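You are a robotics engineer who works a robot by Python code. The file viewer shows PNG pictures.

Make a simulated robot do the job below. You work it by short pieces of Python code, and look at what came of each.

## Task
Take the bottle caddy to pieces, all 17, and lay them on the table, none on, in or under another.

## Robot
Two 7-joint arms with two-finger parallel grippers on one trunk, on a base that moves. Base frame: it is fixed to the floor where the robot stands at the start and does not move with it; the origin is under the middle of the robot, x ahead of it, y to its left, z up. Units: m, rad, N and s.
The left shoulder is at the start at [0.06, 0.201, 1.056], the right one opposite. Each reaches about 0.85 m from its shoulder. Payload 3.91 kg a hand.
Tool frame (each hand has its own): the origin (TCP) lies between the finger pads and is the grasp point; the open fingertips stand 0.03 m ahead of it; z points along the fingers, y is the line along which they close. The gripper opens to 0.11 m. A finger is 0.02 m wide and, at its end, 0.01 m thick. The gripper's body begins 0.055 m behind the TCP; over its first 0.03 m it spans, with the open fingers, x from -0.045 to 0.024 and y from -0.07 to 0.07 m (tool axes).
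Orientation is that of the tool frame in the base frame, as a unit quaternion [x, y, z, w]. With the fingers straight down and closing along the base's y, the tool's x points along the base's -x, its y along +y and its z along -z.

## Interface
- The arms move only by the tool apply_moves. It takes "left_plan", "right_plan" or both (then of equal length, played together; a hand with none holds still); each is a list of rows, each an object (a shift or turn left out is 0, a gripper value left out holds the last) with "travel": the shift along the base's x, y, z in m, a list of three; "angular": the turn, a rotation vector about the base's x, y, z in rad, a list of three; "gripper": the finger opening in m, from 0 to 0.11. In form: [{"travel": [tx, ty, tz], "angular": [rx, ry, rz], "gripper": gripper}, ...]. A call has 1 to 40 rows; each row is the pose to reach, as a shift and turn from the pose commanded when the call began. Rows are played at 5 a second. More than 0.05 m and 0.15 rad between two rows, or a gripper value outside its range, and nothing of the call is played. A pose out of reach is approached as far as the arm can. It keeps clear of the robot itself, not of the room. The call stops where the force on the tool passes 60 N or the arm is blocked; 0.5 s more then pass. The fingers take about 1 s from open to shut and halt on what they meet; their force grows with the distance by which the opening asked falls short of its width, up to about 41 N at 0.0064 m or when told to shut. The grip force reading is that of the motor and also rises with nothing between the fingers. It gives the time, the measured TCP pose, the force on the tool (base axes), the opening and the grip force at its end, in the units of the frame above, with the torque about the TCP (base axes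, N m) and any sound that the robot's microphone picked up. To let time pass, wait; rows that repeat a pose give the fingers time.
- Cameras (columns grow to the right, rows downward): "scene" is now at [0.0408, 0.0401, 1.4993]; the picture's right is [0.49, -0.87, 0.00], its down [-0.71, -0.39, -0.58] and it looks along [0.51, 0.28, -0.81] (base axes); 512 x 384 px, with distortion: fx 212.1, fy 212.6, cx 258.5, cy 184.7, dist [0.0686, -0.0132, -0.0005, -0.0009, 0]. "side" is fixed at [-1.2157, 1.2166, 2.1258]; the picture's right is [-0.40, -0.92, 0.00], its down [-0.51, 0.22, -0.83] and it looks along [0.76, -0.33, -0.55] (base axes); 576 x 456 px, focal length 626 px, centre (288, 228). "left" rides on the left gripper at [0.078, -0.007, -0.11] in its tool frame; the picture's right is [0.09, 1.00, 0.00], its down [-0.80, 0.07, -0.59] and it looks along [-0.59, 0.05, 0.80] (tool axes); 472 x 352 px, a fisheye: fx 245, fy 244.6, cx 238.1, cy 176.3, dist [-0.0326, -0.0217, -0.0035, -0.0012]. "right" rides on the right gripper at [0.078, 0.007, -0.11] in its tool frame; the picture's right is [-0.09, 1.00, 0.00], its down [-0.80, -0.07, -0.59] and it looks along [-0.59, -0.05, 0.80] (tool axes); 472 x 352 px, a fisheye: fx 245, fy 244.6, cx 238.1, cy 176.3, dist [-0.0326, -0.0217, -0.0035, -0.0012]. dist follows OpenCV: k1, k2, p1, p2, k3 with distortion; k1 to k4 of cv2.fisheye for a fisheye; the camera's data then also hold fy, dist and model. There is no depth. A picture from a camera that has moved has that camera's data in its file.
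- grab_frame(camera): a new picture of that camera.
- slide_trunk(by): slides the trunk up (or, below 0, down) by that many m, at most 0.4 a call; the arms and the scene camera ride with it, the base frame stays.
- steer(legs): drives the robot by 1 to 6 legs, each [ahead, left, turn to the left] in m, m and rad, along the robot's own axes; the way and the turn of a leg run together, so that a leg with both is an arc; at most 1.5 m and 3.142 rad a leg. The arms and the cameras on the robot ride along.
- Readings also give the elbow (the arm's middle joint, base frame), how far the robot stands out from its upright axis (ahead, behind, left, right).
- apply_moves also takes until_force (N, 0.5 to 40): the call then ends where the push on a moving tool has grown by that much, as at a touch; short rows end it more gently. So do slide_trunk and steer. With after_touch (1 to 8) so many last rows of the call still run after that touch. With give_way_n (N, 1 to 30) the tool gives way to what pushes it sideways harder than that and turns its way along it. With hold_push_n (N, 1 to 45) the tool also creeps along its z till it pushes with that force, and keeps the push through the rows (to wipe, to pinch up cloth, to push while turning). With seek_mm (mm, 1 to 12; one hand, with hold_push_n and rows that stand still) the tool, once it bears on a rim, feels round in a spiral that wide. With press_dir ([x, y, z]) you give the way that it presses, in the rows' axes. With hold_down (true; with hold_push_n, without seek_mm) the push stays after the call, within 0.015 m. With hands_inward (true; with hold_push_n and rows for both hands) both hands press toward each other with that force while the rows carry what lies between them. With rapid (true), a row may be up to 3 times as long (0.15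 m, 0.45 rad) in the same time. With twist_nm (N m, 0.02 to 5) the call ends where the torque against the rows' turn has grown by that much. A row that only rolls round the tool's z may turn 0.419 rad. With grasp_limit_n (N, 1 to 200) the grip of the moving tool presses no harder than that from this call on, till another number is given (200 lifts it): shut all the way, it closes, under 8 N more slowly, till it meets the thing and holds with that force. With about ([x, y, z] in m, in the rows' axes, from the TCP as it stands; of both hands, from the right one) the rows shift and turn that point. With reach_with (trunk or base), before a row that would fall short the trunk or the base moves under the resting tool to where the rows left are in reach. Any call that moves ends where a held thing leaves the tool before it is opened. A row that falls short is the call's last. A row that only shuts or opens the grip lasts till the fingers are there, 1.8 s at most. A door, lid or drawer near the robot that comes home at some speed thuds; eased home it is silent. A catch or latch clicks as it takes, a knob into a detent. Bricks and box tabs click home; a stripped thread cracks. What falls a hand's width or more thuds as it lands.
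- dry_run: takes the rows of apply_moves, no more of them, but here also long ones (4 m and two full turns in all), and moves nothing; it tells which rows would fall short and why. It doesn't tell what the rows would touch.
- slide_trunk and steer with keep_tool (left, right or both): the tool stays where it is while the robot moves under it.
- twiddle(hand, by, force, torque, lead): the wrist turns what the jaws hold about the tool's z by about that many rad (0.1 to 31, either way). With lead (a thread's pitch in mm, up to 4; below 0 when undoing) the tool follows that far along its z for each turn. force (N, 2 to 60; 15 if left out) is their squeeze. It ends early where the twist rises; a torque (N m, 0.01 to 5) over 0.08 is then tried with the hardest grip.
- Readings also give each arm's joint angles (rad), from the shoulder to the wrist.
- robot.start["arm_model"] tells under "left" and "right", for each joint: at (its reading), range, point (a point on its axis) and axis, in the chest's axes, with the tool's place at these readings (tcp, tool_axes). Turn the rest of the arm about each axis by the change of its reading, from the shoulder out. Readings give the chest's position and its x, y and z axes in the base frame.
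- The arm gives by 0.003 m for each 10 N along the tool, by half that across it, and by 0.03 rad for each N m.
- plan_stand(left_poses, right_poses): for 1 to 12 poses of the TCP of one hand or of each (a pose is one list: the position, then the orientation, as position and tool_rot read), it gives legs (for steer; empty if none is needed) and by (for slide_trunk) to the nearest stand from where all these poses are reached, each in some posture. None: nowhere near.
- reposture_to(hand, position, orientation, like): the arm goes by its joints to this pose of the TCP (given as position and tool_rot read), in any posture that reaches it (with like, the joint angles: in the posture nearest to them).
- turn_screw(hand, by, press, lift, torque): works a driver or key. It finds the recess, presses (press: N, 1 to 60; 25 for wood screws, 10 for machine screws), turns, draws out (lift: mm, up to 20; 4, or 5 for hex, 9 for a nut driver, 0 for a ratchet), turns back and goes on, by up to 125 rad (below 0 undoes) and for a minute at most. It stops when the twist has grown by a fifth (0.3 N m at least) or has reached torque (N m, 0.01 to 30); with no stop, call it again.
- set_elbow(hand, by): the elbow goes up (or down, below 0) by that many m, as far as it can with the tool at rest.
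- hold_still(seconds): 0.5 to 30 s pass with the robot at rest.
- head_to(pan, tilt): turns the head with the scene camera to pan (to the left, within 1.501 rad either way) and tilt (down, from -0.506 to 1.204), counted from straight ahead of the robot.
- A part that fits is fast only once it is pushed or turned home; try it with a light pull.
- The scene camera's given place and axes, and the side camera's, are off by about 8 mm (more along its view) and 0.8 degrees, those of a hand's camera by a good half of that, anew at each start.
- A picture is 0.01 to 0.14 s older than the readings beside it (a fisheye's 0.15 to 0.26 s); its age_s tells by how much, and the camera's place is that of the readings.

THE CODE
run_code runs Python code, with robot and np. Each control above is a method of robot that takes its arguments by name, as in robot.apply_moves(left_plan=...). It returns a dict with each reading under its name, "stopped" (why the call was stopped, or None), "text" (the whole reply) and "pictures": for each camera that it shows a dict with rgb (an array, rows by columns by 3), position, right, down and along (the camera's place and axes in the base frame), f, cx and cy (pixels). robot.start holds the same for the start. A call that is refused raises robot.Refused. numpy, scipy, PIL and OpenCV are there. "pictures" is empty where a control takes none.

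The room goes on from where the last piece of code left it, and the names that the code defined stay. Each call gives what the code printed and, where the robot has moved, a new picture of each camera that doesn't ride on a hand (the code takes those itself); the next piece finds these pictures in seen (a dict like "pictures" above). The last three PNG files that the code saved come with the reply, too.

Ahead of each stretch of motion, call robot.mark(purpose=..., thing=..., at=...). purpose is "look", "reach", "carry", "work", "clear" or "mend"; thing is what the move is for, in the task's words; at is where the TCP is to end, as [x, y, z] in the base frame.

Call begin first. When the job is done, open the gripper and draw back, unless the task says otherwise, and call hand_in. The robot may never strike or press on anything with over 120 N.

Request:
begin()

```text
The code runs in /workdir/runs/start0.
time: 0.0
left_position: [0.2908, 0.3398, 1.162]
left_tool_rot: [0.0, 1.0, 0.0, 0.0]
left_wrist_force: [0.1, 0.1, 0.1]
left_torque: [-0.01, -0.03, -0.02]
left_grip_width: 0.1099
left_grasp_force: 0.1
left_joint angles: [0.489, -0.258, 0.297, 1.777, -0.269, 1.543, -0.201]
left_elbow: [-0.0167, 0.2749, 1.3766]
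right_position: [0.3039, 0.0487, 1.2152]
right_tool_rot: [0.0, 1.0, 0.0, 0.0]
right_wrist_force: [0.2, 0.3, 0.0]
right_torque: [0.02, -0.02, -0.03]
right_grip_width: 0.1102
right_grasp_force: 0.0
right_joint angles: [-1.435, 0.454, -0.684, 1.365, 0.031, 1.663, 0.766]
right_elbow: [0.0823, -0.1668, 1.393]
trunk travel left (down, up): [-0.5, 0.09]
robot x, y, heading: [-0.0036, -0.0012, 0.001]
stands out: [0.357, 0.287, 0.408, 0.287]
chest position: [0.0008, 0.0014, 1.0563]
chest axes: [[1.0, 0.0, -0.0007], [0.0, 1.0, -0.0008], [0.0007, 0.0008, 1.0]]
head pan, tilt: [0.508, 0.946]
at 0 s; pictures: scene, side
```

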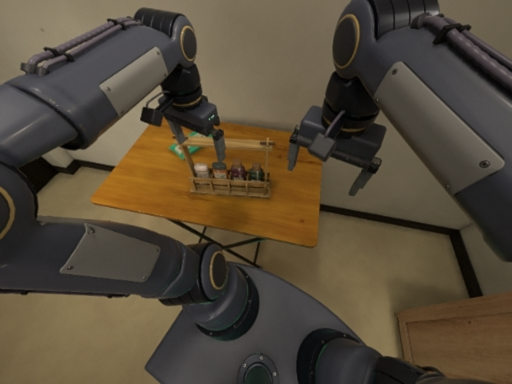

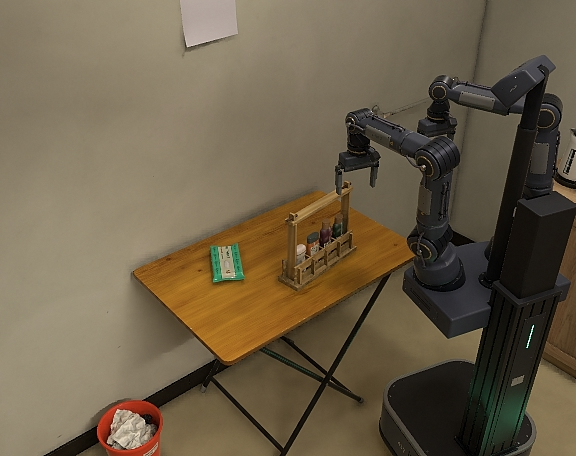

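```python
import numpy as np, cv2
from PIL import Image
print(robot.start.keys())
P={}
for c in ['scene','side','left','right']:
    r=robot.grab_frame(camera=c)
    P[c]=r['pictures'][c]
    print(c,{k:v for k,v in P[c].items() if k!='rgb'})
def crop(p,box,s,name):
    im=Image.fromarray(p['rgb'] if isinstance(p,dict) else p).crop(box)
    im=im.resize((int(im.width*s),int(im.height*s)),Image.LANCZOS); im.save(name)
crop(P['scene'],(150,110,310,220),6,'a.png')
crop(P['side'],(250,160,380,300),7,'b.png')
crop(P['left'],(0,0,472,352),2.5,'c.png')
print(robot.start['arm_model'])
```

```text
dict_keys(['stopped', 'text', 'time', 'left_position', 'left_tool_rot', 'left_wrist_force', 'left_torque', 'left_grip_width', 'left_grasp_force', 'left_joint angles', 'left_elbow', 'right_position', 'right_tool_rot', 'right_wrist_force', 'right_torque', 'right_grip_width', 'right_grasp_force', 'right_joint angles', 'right_elbow', 'trunk travel left (down, up)', 'robot x, y, heading', 'stands out', 'chest position', 'chest axes', 'head pan, tilt', 'pictures', 'arm_model'])
scene {'position': array([0.0408, 0.0401, 1.4993]), 'right': array([ 4.861e-01, -8.739e-01,  4.000e-04]), 'down': array([-0.7092, -0.3948, -0.5841]), 'along': array([ 0.5106,  0.2837, -0.8117]), 'f': 212.1, 'cx': 258.5, 'cy': 184.7, 'fy': 212.6, 'dist': array([ 0.0686, -0.0132, -0.0005, -0.0009,  0.    ]), 'model': 'radial', 'age_s': 0.031}
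side {'position': array([-1.2157,  1.2166,  2.1258]), 'right': array([-0.4007, -0.9162,  0.    ]), 'down': array([-0.5068,  0.2217, -0.8331]), 'along': array([ 0.7632, -0.3338, -0.5532]), 'f': 626.4, 'cx': 288.0, 'cy': 228.0, 'age_s': 0.026}
left {'position': array([0.2112, 0.3312, 1.2725]), 'right': array([-0.0887,  0.996 , -0.0013]), 'down': array([0.8016, 0.0722, 0.5934]), 'along': array([ 0.5912,  0.0516, -0.8049]), 'f': 245.0, 'cx': 238.1, 'cy': 176.3, 'fy': 244.6, 'dist': array([-0.0326, -0.0217, -0.0035, -0.0012]), 'model': 'fisheye', 'age_s': 0.206}
right {'position': array([0.2258, 0.056 , 1.3247]), 'right': array([ 8.590e-02,  9.963e-01, -8.000e-04]), 'down': array([ 0.8008, -0.0686,  0.5948]), 'along': array([ 0.5926, -0.0516, -0.8038]), 'f': 245.0, 'cx': 238.1, 'cy': 176.3, 'fy': 244.6, 'dist': array([-0.0326, -0.0217, -0.0035, -0.0012]), 'model': 'fisheye', 'age_s': 0.232}
{'left': {'at': [0.48817, -0.25796, 0.29688, 1.77622, -0.26826, 1.54252, -0.19984], 'range': [[-2.25147, 2.25147], [-1.46608, 2.05949], [-2.56563, 2.56563], [0.03491, 2.6529], [-2.86234, 2.86234], [-2.00713, 2.00713], [-3.00197, 3.00197]], 'point': [[0.0593, 0.1455, -0.1508], [0.0592, 0.2005, 0.0004], [0.0363, 0.2227, 0.0967], [-0.0171, 0.2744, 0.3213], [0.0807, 0.2942, 0.3186], [0.2885, 0.3363, 0.3128], [0.2886, 0.3363, 0.2428]], 'axis': [[-0.0007, 0.3421, 0.9397], [-0.4688, 0.8299, -0.3025], [0.2259, -0.2184, -0.9494], [-0.1985, 0.9438, -0.2644], [-0.9797, -0.1984, 0.0273], [-0.1985, 0.9801, 0.0007], [-0.0007, -0.0008, 1.0]], 'slides': [False, False, False, False, False, False, False], 'tcp': [0.2887, 0.3364, 0.1078], 'tool_axes': [[-1.0, 0.0, -0.0007], [0.0, 1.0, 0.0008], [0.0007, 0.0008, -1.0]]}, 'right': {'at': [-1.43553, 0.45379, -0.68347, 1.36537, 0.03089, 1.664, 0.76637], 'range':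 [[-2.25147, 2.25147], [-1.46608, 2.05949], [-2.56563, 2.56563], [0.03491, 2.6529], [-2.86234, 2.86234], [-2.00713, 2.00713], [-3.00197, 3.00197]], 'point': [[0.0593, -0.147, -0.151], [0.0592, -0.2023, 0.0001], [0.0651, -0.1922, 0.1008], [0.079, -0.1688, 0.3359], [0.1505, -0.0998, 0.3453], [0.3025, 0.0468, 0.3653], [0.3026, 0.0468, 0.2953]], 'axis': [[0.0007, 0.3437, -0.9391], [-0.9909, 0.1267, 0.0456], [0.0584, 0.099, 0.9934], [-0.6917, 0.7215, -0.0312], [0.7166, 0.6911, 0.0944], [-0.6942, 0.7198, -0.0005], [0.0013, 0.0005, -1.0]], 'slides': [False, False, False, False, False, False, False], 'tcp': [0.3028, 0.0469, 0.1603], 'tool_axes': [[-1.0, -0.0008, -0.0013], [-0.0008, 1.0, 0.0005], [0.0013, 0.0005, -1.0]]}}
at 0 s; pictures: a.png, b.png, c.png
```

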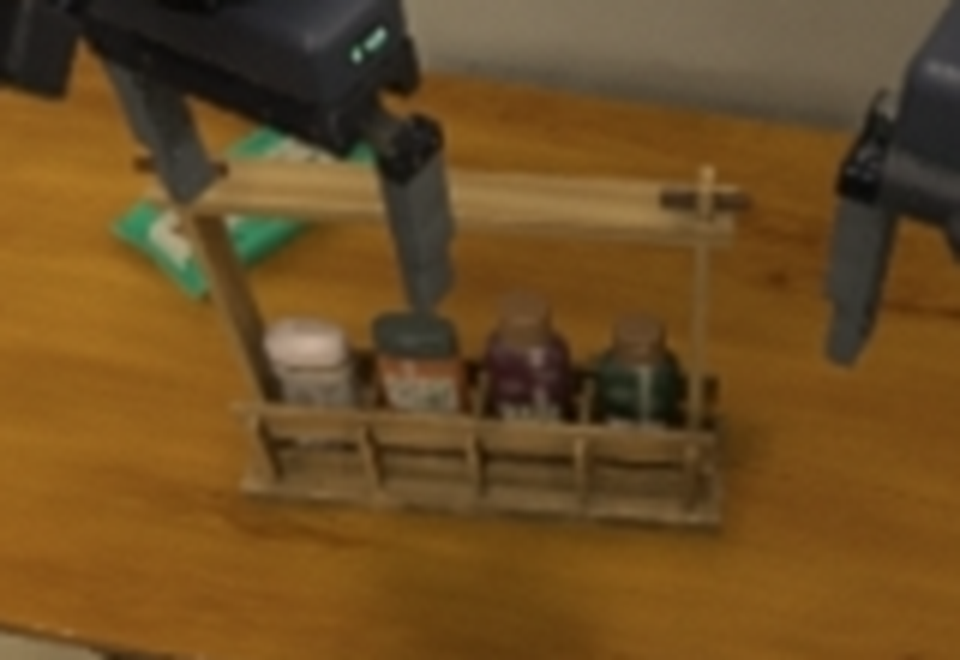

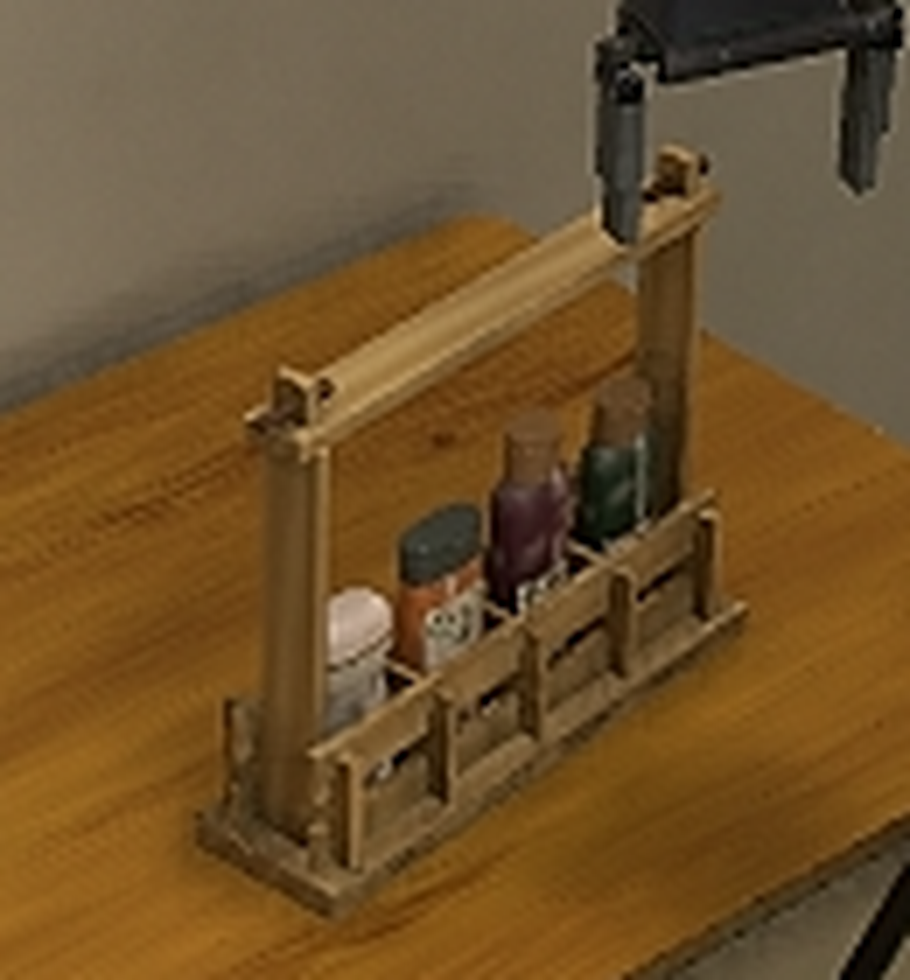

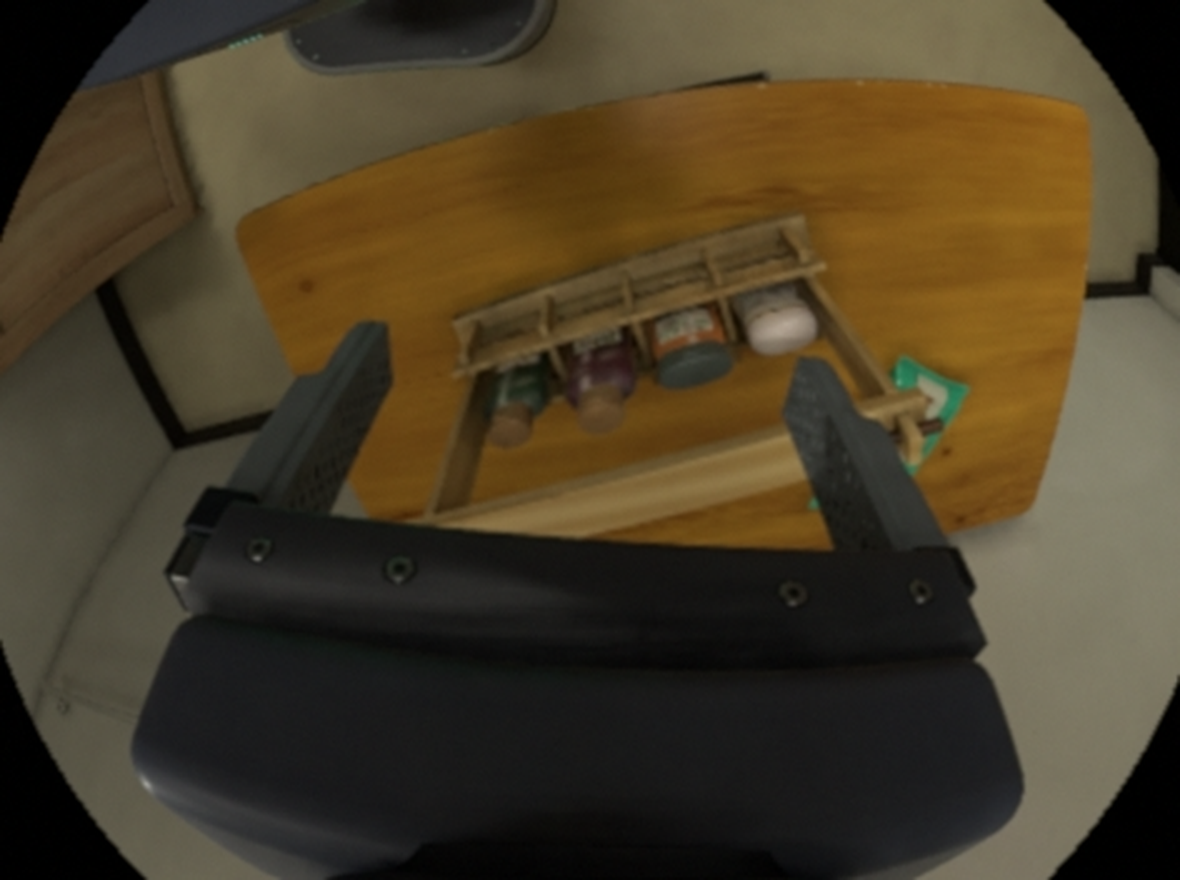

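```python
crop(P['right'],(0,0,472,352),2.5,'c.png')
crop(P['left'],(160,70,400,230),5,'a.png')
crop(P['side'],(110,170,440,390),3.5,'b.png')
```

```text
at 0 s; pictures: c.png, a.png, b.png
```

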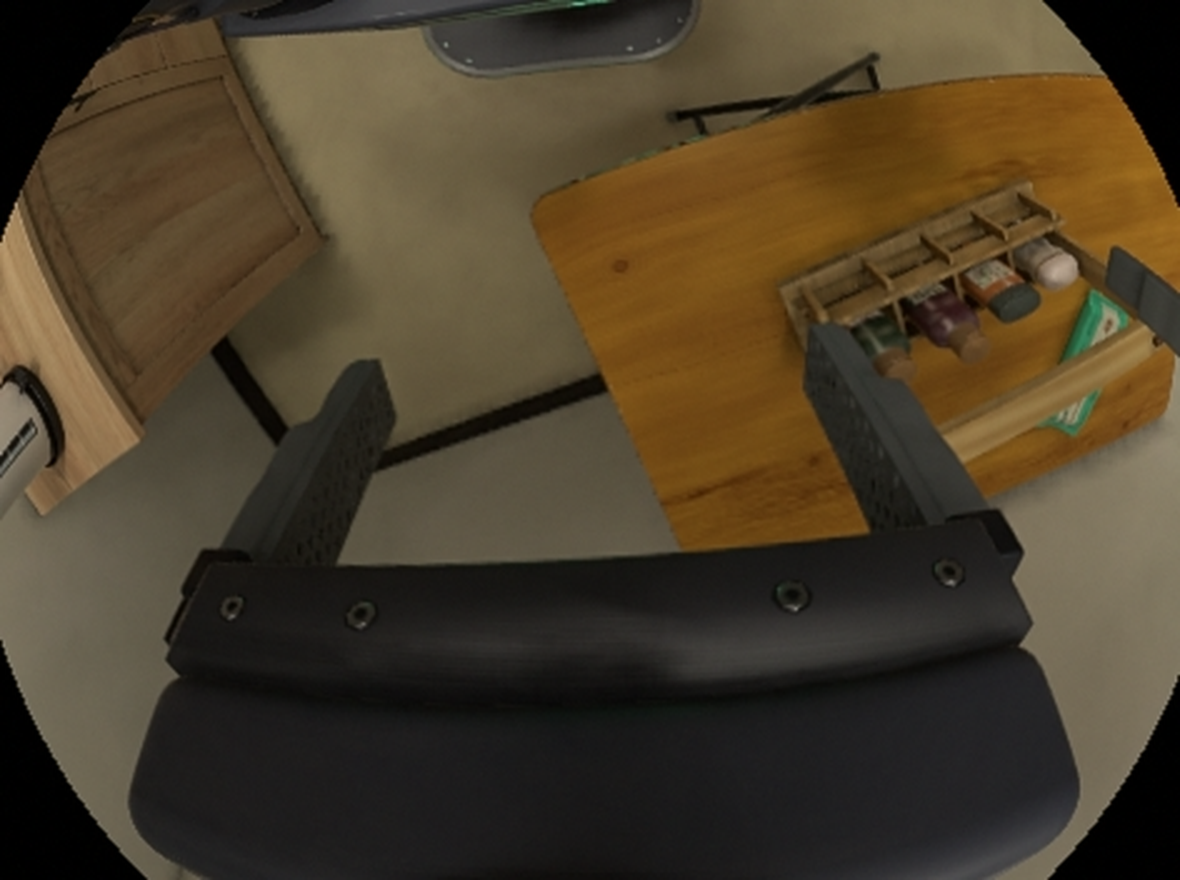

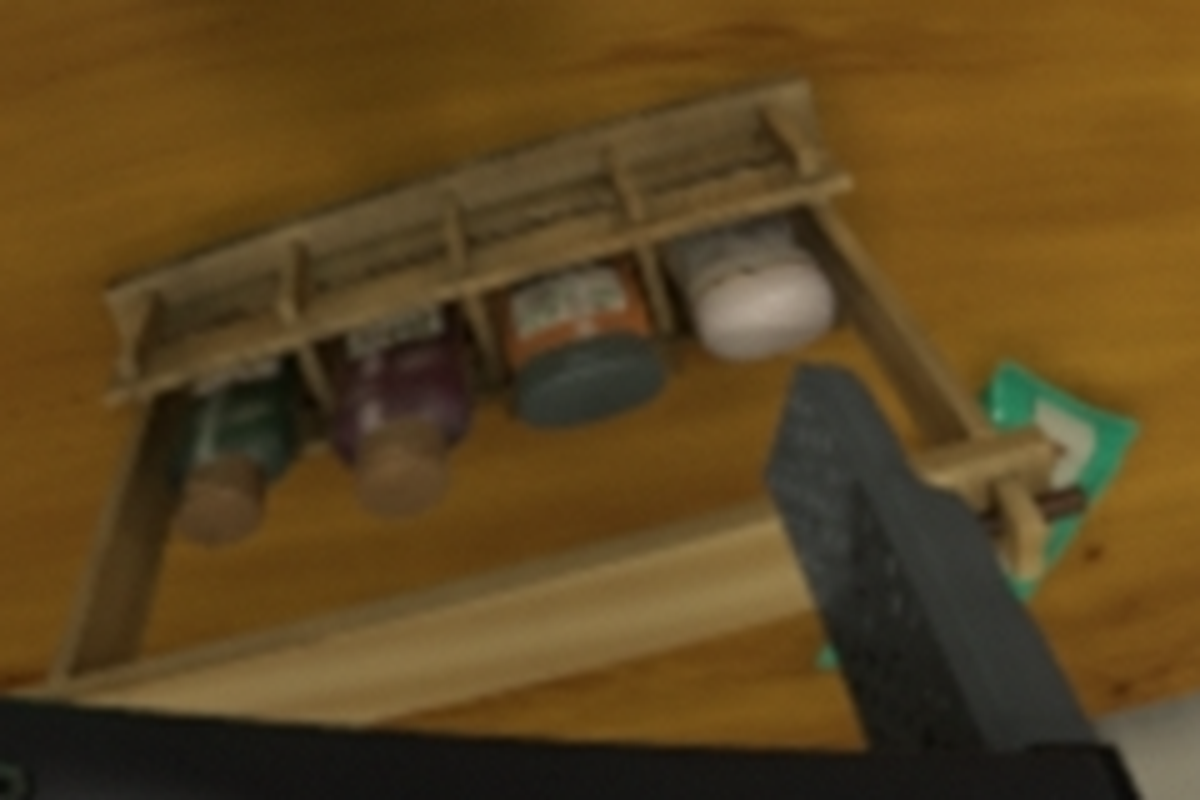

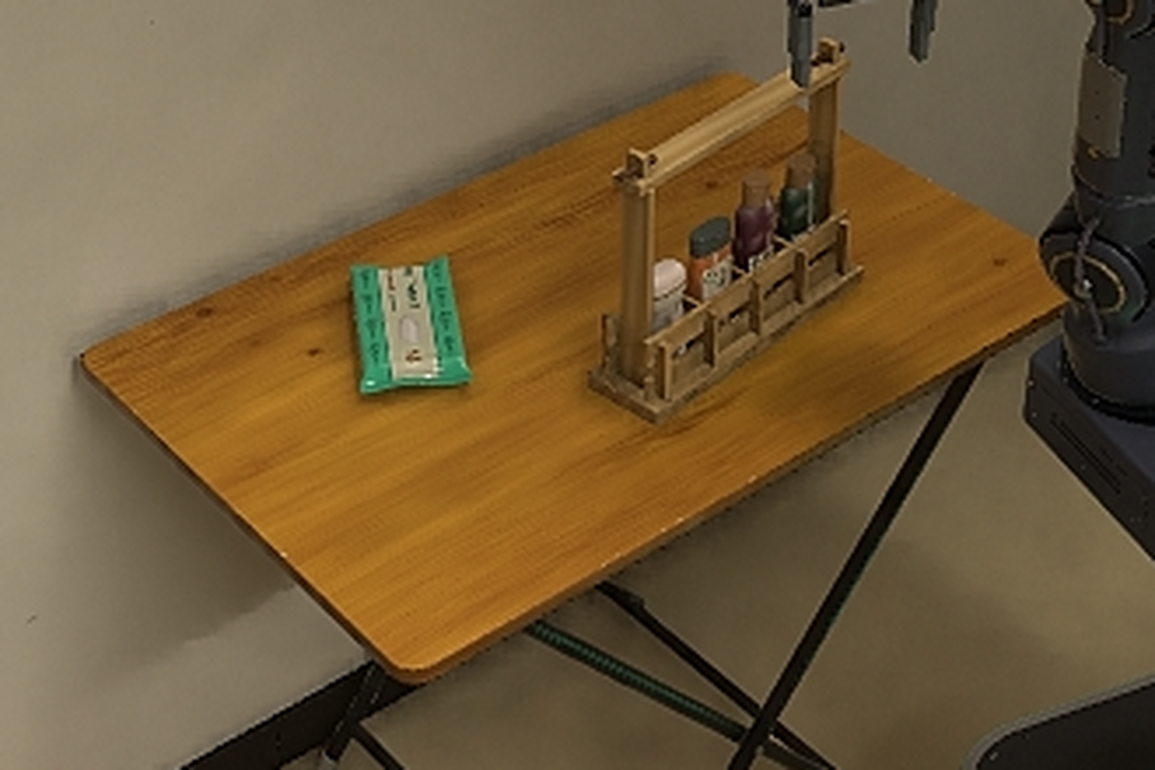

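```python
from scipy.spatial.transform import Rotation as Rot
from scipy.optimize import least_squares
def Kof(p): return np.array([[p['f'],0,p['cx']],[0,p.get('fy',p['f']),p['cy']],[0,0,1.]])
def Rof(p):
    R=np.array([p['right'],p['down'],p['along']],float)
    u,s,vt=np.linalg.svd(R); return u@vt
def ray(p,uv):
    uv=np.array(uv,float).reshape(1,1,2); m=p.get('model')
    if m=='fisheye': xy=cv2.fisheye.undistortPoints(uv,Kof(p),np.array(p['dist'],float))[0,0]
    elif m=='radial': xy=cv2.undistortPoints(uv,Kof(p),np.array(p['dist'],float))[0,0]
    else: xy=[(uv[0,0,0]-p['cx'])/p['f'],(uv[0,0,1]-p['cy'])/p['f']]
    d=Rof(p).T@np.array([xy[0],xy[1],1]); return d/np.linalg.norm(d)
def proj(p,X):
    X=np.atleast_2d(np.array(X,float)); c=(X-p['position'])@Rof(p).T; m=p.get('model')
    fy=p.get('fy',p['f'])
    if m=='fisheye':
        r=np.hypot(c[:,0],c[:,1]); th=np.arctan2(r,c[:,2]); k=p['dist']
        td=th*(1+k[0]*th**2+k[1]*th**4+k[2]*th**6+k[3]*th**8)
        x=c[:,0]/np.maximum(r,1e-9)*td; y=c[:,1]/np.maximum(r,1e-9)*td
    else:
        x=c[:,0]/c[:,2]; y=c[:,1]/c[:,2]
        if m=='radial':
            k1,k2,p1,p2,k3=p['dist']; r2=x*x+y*y; g=1+k1*r2+k2*r2**2+k3*r2**3
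            x,y=x*g+2*p1*x*y+p2*(r2+2*x*x), y*g+p1*(r2+2*y*y)+2*p2*x*y
    return np.stack([x*p['f']+p['cx'],y*fy+p['cy']],1)
def tri(obs):
    A=np.zeros((3,3));b=np.zeros(3)
    for p,uv in obs:
        d=ray(p,uv);M=np.eye(3)-np.outer(d,d);A+=M;b+=M@p['position']
    X=np.linalg.solve(A,b)
    return X.round(4),[ (proj(p,X)[0]-uv).round(1).tolist() for p,uv in obs]
def onz(p,uv,z):
    d=ray(p,uv); return p['position']+d*(z-p['position'][2])/d[2]
S=lambda x,y:(P['scene'],(150+x/6-.5,110+y/6-.5))
D=lambda x,y:(P['side'],(250+x/7-.5,160+y/7-.5))
L=lambda x,y:(P['left'],(160+x/5-.5,70+y/5-.5))
Rr=lambda x,y:(P['right'],(x/2.5-.5,y/2.5-.5))
print('base near left',tri([S(243,487),D(335,897),L(806,80),Rr(1031,184)]))
print('base near right',tri([S(720,519),D(748,607),L(108,292),Rr(781,290)]))
print('slat top left',tri([S(234,406),D(310,752),L(850,181),Rr(1066,220)]))
print('slat top right',tri([S(717,439),D(714,494),L(108,398)]))
print('post R top',tri([S(707,172),D(680,152)]))
print('post L top',tri([D(297,377),L(1030,540)]))
print('purple cap',tri([S(526,305),D(533,425),L(402,480),Rr(974,349)]))
print('green cap',tri([S(640,328),D(622,390),L(218,510),Rr(899,367)]))
print('orange cap',tri([S(415,328),D(440,530),L(592,386),Rr(1017,303)]))
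print('white cap',tri([S(306,337),D(355,610),L(765,320),Rr(1058,268)]))
D2=lambda x,y:(P['side'],(110+x/3.5-.5,170+y/3.5-.5))
L2=lambda x,y:(P['left'],(x/2.5-.5,y/2.5-.5))
print('table near left',tri([(P['scene'],(91,201)),D2(408,675),L2(1090,105)]))
print('table near right',tri([(P['scene'],(316,246)),L2(236,222),Rr(530,203)]))
print('table far left',tri([D2(78,356),L2(1034,510)]))
for uv in [(91,201),(316,246),(322,137)]: print(onz(P['scene'],uv,0.73))
```

```text
base near left (array([0.3222, 0.5191, 0.7715]), [[-0.8, 3.0], [-2.7, -3.2], [-0.1, 0.7], [-1.2, -0.8]])
base near right (array([0.4557, 0.2189, 0.7734]), [[0.2, 3.5], [-3.4, -2.7], [-1.1, 1.1], [-0.1, -1.7]])
slat top left (array([0.3425, 0.5196, 0.843 ]), [[-0.9, 2.3], [-1.6, -2.4], [0.1, 0.3], [-1.0, 0.0]])
slat top right (array([0.4691, 0.233 , 0.8407]), [[-0.2, 3.3], [-2.6, -2.5], [-1.0, -0.0]])
post R top (array([0.4799, 0.2542, 1.0472]), [[-0.3, 3.4], [-1.4, -2.5]])
post L top (array([0.3668, 0.5128, 1.0369]), [[-0.7, -1.0], [-0.9, -2.7]])
purple cap (array([0.4437, 0.3529, 0.9296]), [[-0.5, 2.8], [-1.9, -2.4], [-1.0, 1.7], [-0.5, -1.4]])
green cap (array([0.4692, 0.2885, 0.9179]), [[-0.2, 3.1], [-1.9, -2.0], [-1.2, 1.1], [0.5, -0.2]])
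orange cap (array([0.4148, 0.4177, 0.901 ]), [[-0.5, 2.9], [-1.9, -2.4], [-0.7, 0.6], [-0.2, -0.2]])
white cap (array([0.3834, 0.4784, 0.8897]), [[-0.3, 2.9], [-1.9, -2.4], [-0.6, -1.1], [0.2, 1.0]])
table near left (array([0.1016, 0.8493, 0.7499]), [[-4.5, 2.7], [-1.5, -2.7], [-2.6, 1.6]])
table near right (array([ 0.3614, -0.0113,  0.7621]), [[-0.1, 2.9], [-1.5, 2.8], [3.0, 0.6]])
table far left (array([0.6517, 1.0149, 0.7551]), [[-0.6, -1.3], [-0.3, -1.3]])
[0.11991045 0.86710738 0.73      ]
[ 0.38563552 -0.01016284  0.73      ]
[0.95780072 0.16649401 0.73      ]
at 0 s; pictures: none, as the robot has not moved
```

```python
crop(P['side'],(180,230,576,456),3,'a.png')
crop(P['scene'],(60,100,400,384),3,'b.png')
for uv in [(360,400),(205,385),(295,342)]: print(uv,onz(P['side'],uv,0.01))
for uv in [(678/2.5,117/2.5),(873/2.5,58/2.5)]: print(onz(P['right'],uv,0.01))
for uv in [(440/2.5,62/2.5),(470/2.5,76/2.5),(560/2.5,72/2.5),(660/2.5,60/2.5),(695/2.5,25/2.5)]: print('base',onz(P['right'],uv,0.22))
print(tri([(P['side'],(449,337)),(P['scene'],(145,368))]))
for uv in [(145,368),(185,303),(240,263),(300,290),(360,335)]: print('plat',onz(P['scene'],uv,0.85))
```

```text
(360, 400) [0.34834756 0.19310133 0.01      ]
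(205, 385) [0.69833079 0.78106735 0.01      ]
(295, 342) [0.78523133 0.30486968 0.01      ]
[0.36933318 0.21634247 0.01      ]
[0.20553776 0.66778995 0.01      ]
base [ 0.19304357 -0.21505288  0.22      ]
base [ 0.23095176 -0.16475049  0.22      ]
base [ 0.24674244 -0.00754408  0.22      ]
base [0.23653046 0.16606783 0.22      ]
base [0.16918759 0.23186026 0.22      ]
(array([-0.137 ,  0.2389,  0.8248]), [[-5.7, -1.6], [-0.3, 9.7]])
plat [-0.11892632  0.24320705  0.85      ]
plat [0.01878884 0.24968198 0.85      ]
plat [0.1736904  0.17629782 0.85      ]
plat [ 0.19406803 -0.00550471  0.85      ]
plat [ 0.1760913  -0.16834666  0.85      ]
at 0 s; pictures: a.png, b.png
```

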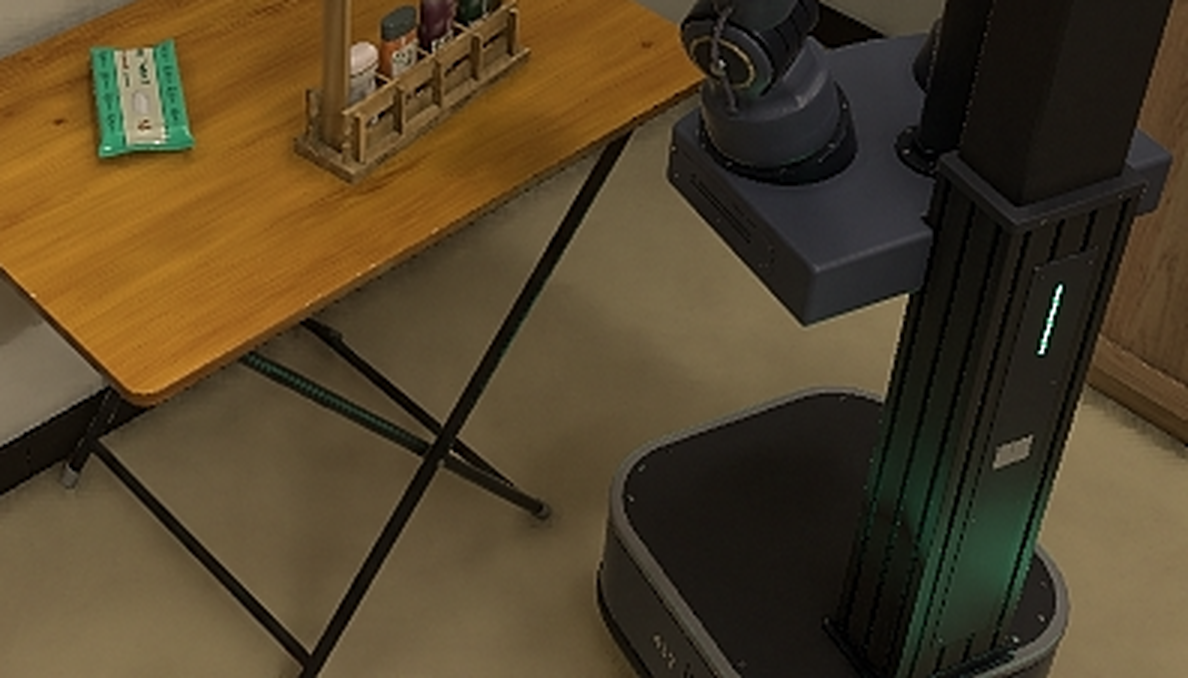

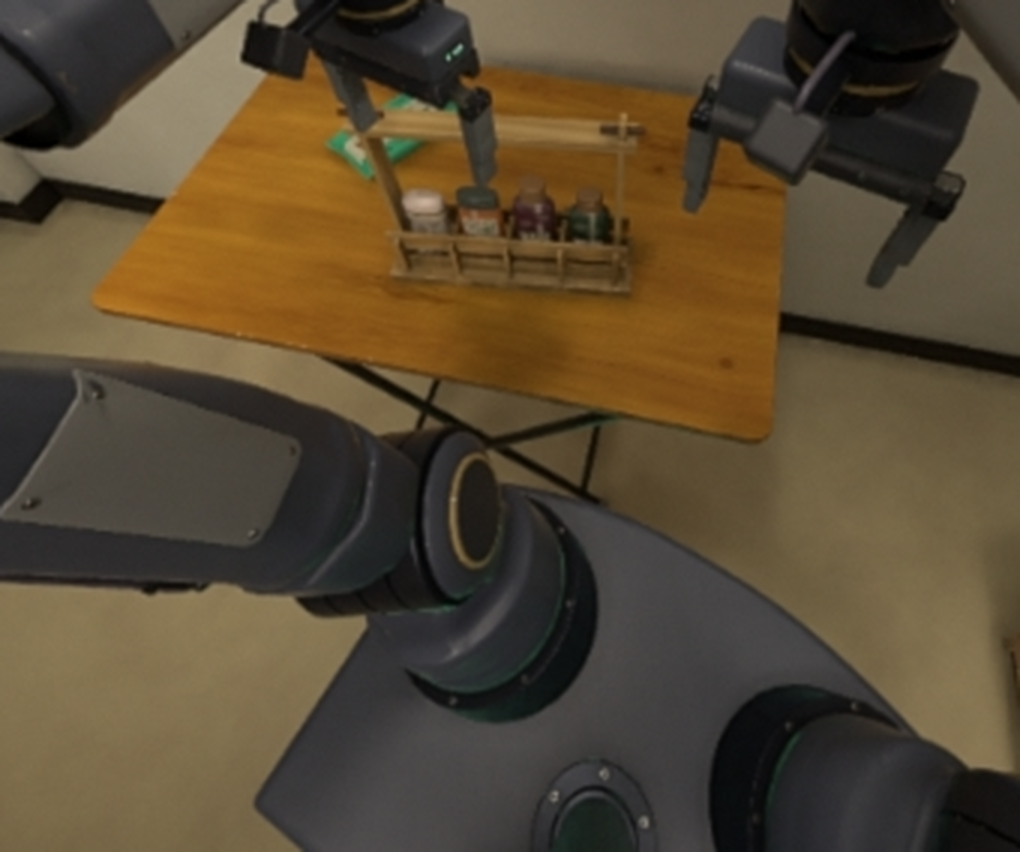

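```python
P0=dict(P)
robot.mark(purpose="reach",thing="bottle caddy",at=[0.19,0.41,1.215])
r=robot.steer(legs=[[-0.03,0.26,0.38]])
print(r['text'])
r=robot.head_to(pan=0.0,tilt=0.92)
def grab():
    return {c:robot.grab_frame(camera=c)['pictures'][c] for c in ['scene','side','left','right']}
P1=grab()
crop(P1['scene'],(130,80,390,280),4.5,'a.png')
crop(P1['left'],(0,0,472,352),2.5,'b.png')
crop(P1['right'],(0,0,472,352),2.5,'c.png')
```

```text
time: 2.2
left_position: [0.0666, 0.6695, 1.1625]
left_tool_rot: [-0.189, 0.982, -0.001, -0.001]
left_wrist_force: [0.5, 0.0, -0.7]
left_torque: [-0.01, -0.01, -0.02]
left_grip_width: 0.1099
left_grasp_force: 0.1
left_joint angles: [0.489, -0.257, 0.295, 1.775, -0.267, 1.543, -0.201]
left_elbow: [-0.1911, 0.4945, 1.3787]
right_position: [0.1874, 0.4057, 1.2148]
right_tool_rot: [-0.19, 0.982, -0.001, 0.0]
right_wrist_force: [0.1, 0.4, -0.1]
right_torque: [0.0, 0.01, -0.03]
right_grip_width: 0.1102
right_grasp_force: 0.0
right_joint angles: [-1.436, 0.454, -0.682, 1.365, 0.031, 1.665, 0.766]
right_elbow: [0.0599, 0.1213, 1.3937]
trunk travel left (down, up): [-0.5, 0.09]
robot x, y, heading: [-0.0765, 0.2515, 0.376]
stands out: [0.357, 0.287, 0.409, 0.287]
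chest position: [-0.0768, 0.249, 1.0557]
chest axes: [[0.9283, 0.3718, -0.0007], [-0.3718, 0.9283, -0.0011], [0.0003, 0.0013, 1.0]]
head pan, tilt: [0.508, 0.946]
at 4 s; pictures: scene, side, a.png, b.png, c.png
```

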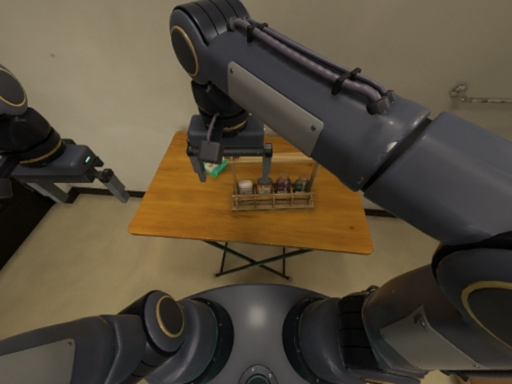

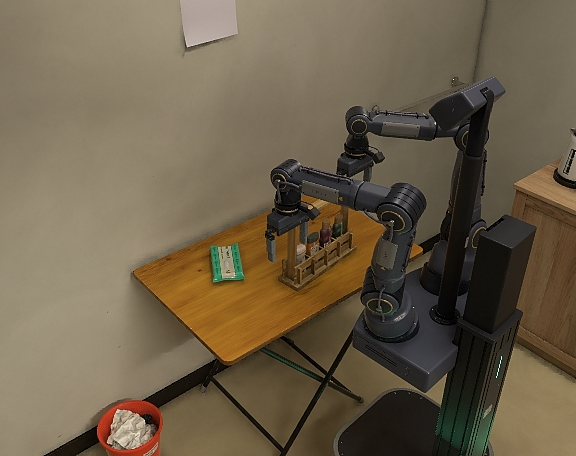

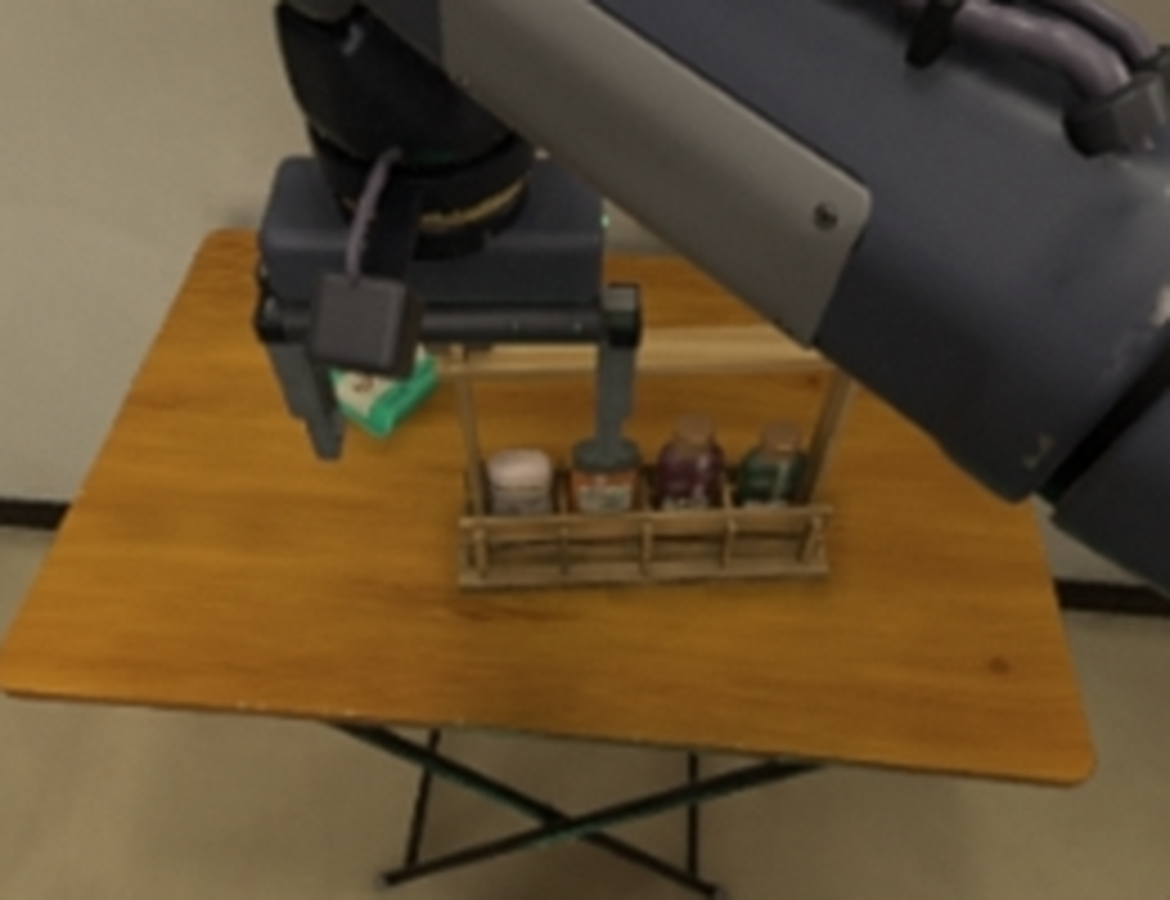

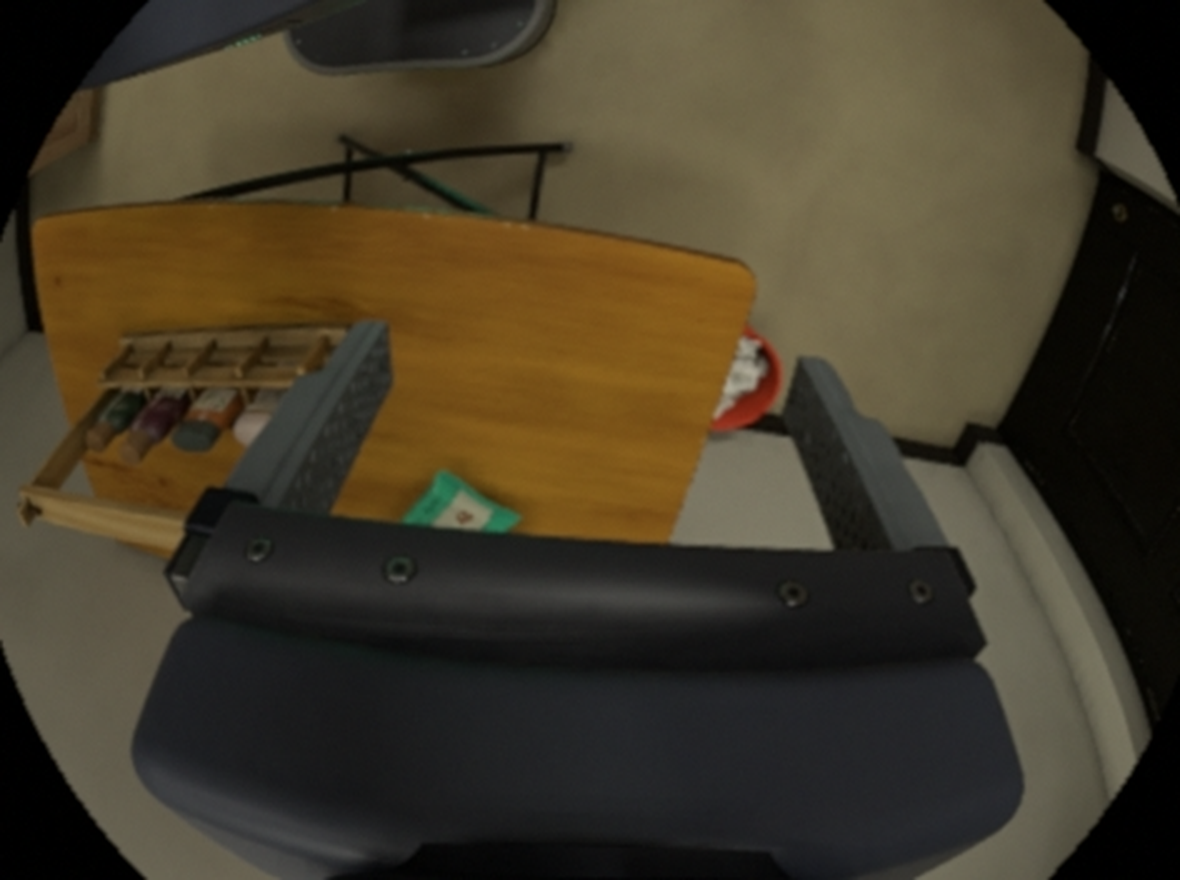

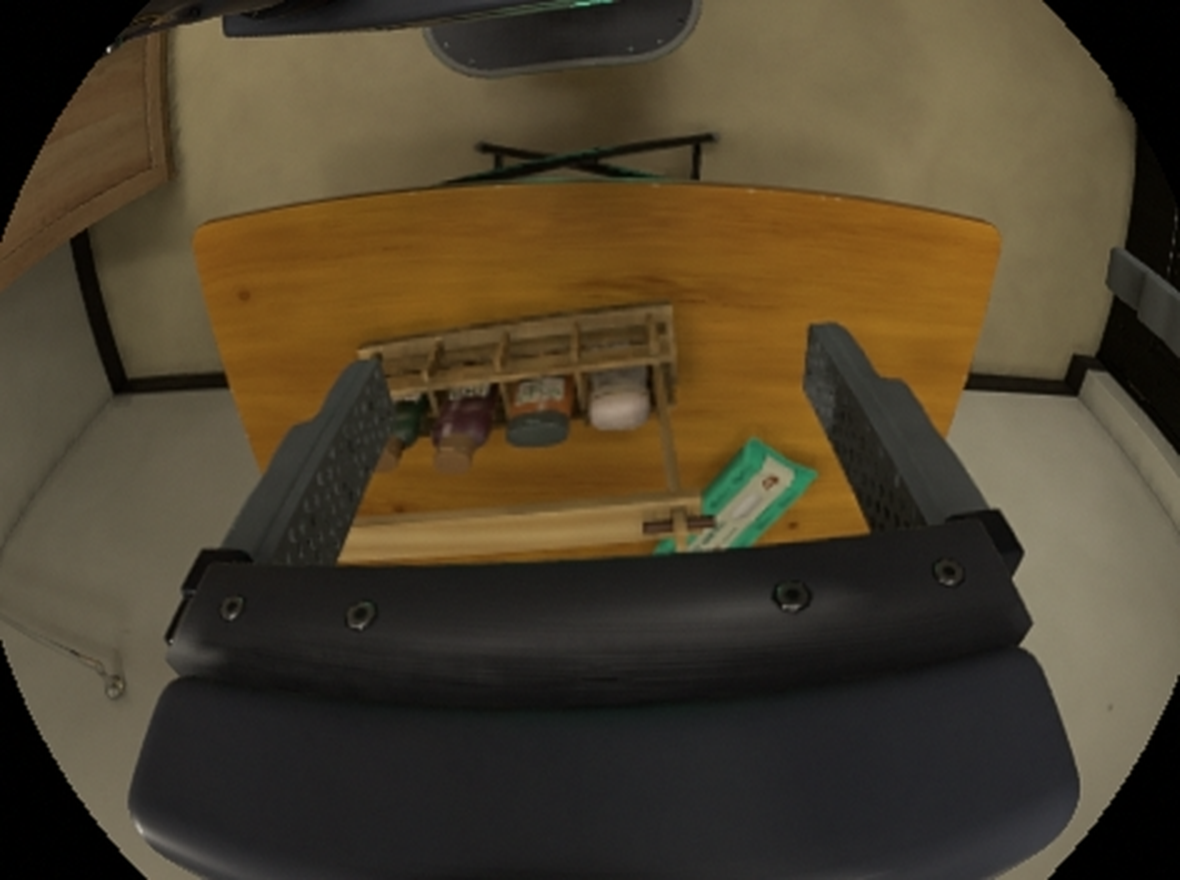

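```python
crop(P1['right'],(130,110,300,230),7,'a.png')
crop(P1['right'],(245,185,300,225),20,'b.png')
crop(P1['left'],(0,120,160,230),7,'c.png')
for c in P1: print(c,{k:v for k,v in P1[c].items() if k in('position','right','down','along')})
print(r['text'])
```

```text
scene {'position': array([-0.0284,  0.268 ,  1.5015]), 'right': array([ 3.728e-01, -9.279e-01,  8.000e-04]), 'down': array([-0.7377, -0.297 , -0.6063]), 'along': array([ 0.5628,  0.2254, -0.7953])}
side {'position': array([-1.2157,  1.2166,  2.1258]), 'right': array([-0.4007, -0.9162,  0.    ]), 'down': array([-0.5068,  0.2217, -0.8331]), 'along': array([ 0.7632, -0.3338, -0.5532])}
left {'position': array([-0.0035,  0.6341,  1.2726]), 'right': array([-0.4519,  0.8921, -0.0014]), 'down': array([0.7181, 0.3648, 0.5927]), 'along': array([ 0.5292,  0.2669, -0.8054])}
right {'position': array([0.1129, 0.3832, 1.3257]), 'right': array([-0.2891,  0.9573, -0.0023]), 'down': array([0.7694, 0.2337, 0.5944]), 'along': array([ 0.5695,  0.1701, -0.8042])}
time: 3.6
left_position: [0.0663, 0.6693, 1.1631]
left_tool_rot: [-0.189, 0.982, -0.001, -0.001]
left_wrist_force: [-0.2, -0.1, 0.3]
left_torque: [0.0, 0.03, -0.01]
left_grip_width: 0.1099
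left_grasp_force: 0.0
left_joint angles: [0.489, -0.258, 0.297, 1.775, -0.267, 1.543, -0.201]
left_elbow: [-0.1911, 0.4945, 1.3787]
right_position: [0.1878, 0.4049, 1.2155]
right_tool_rot: [-0.19, 0.982, -0.001, -0.001]
right_wrist_force: [0.7, -0.4, 0.6]
right_torque: [0.03, 0.01, 0.03]
right_grip_width: 0.1102
right_grasp_force: 0.0
right_joint angles: [-1.436, 0.454, -0.682, 1.365, 0.03, 1.665, 0.766]
right_elbow: [0.0599, 0.1213, 1.3937]
trunk travel left (down, up): [-0.5, 0.09]
robot x, y, heading: [-0.0764, 0.2513, 0.376]
stands out: [0.357, 0.287, 0.409, 0.287]
chest position: [-0.0766, 0.2485, 1.0557]
chest axes: [[0.9284, 0.3715, -0.0007], [-0.3715, 0.9284, -0.0008], [0.0004, 0.001, 1.0]]
head pan, tilt: [0.002, 0.918]
at 4 s; pictures: a.png, b.png, c.png
```

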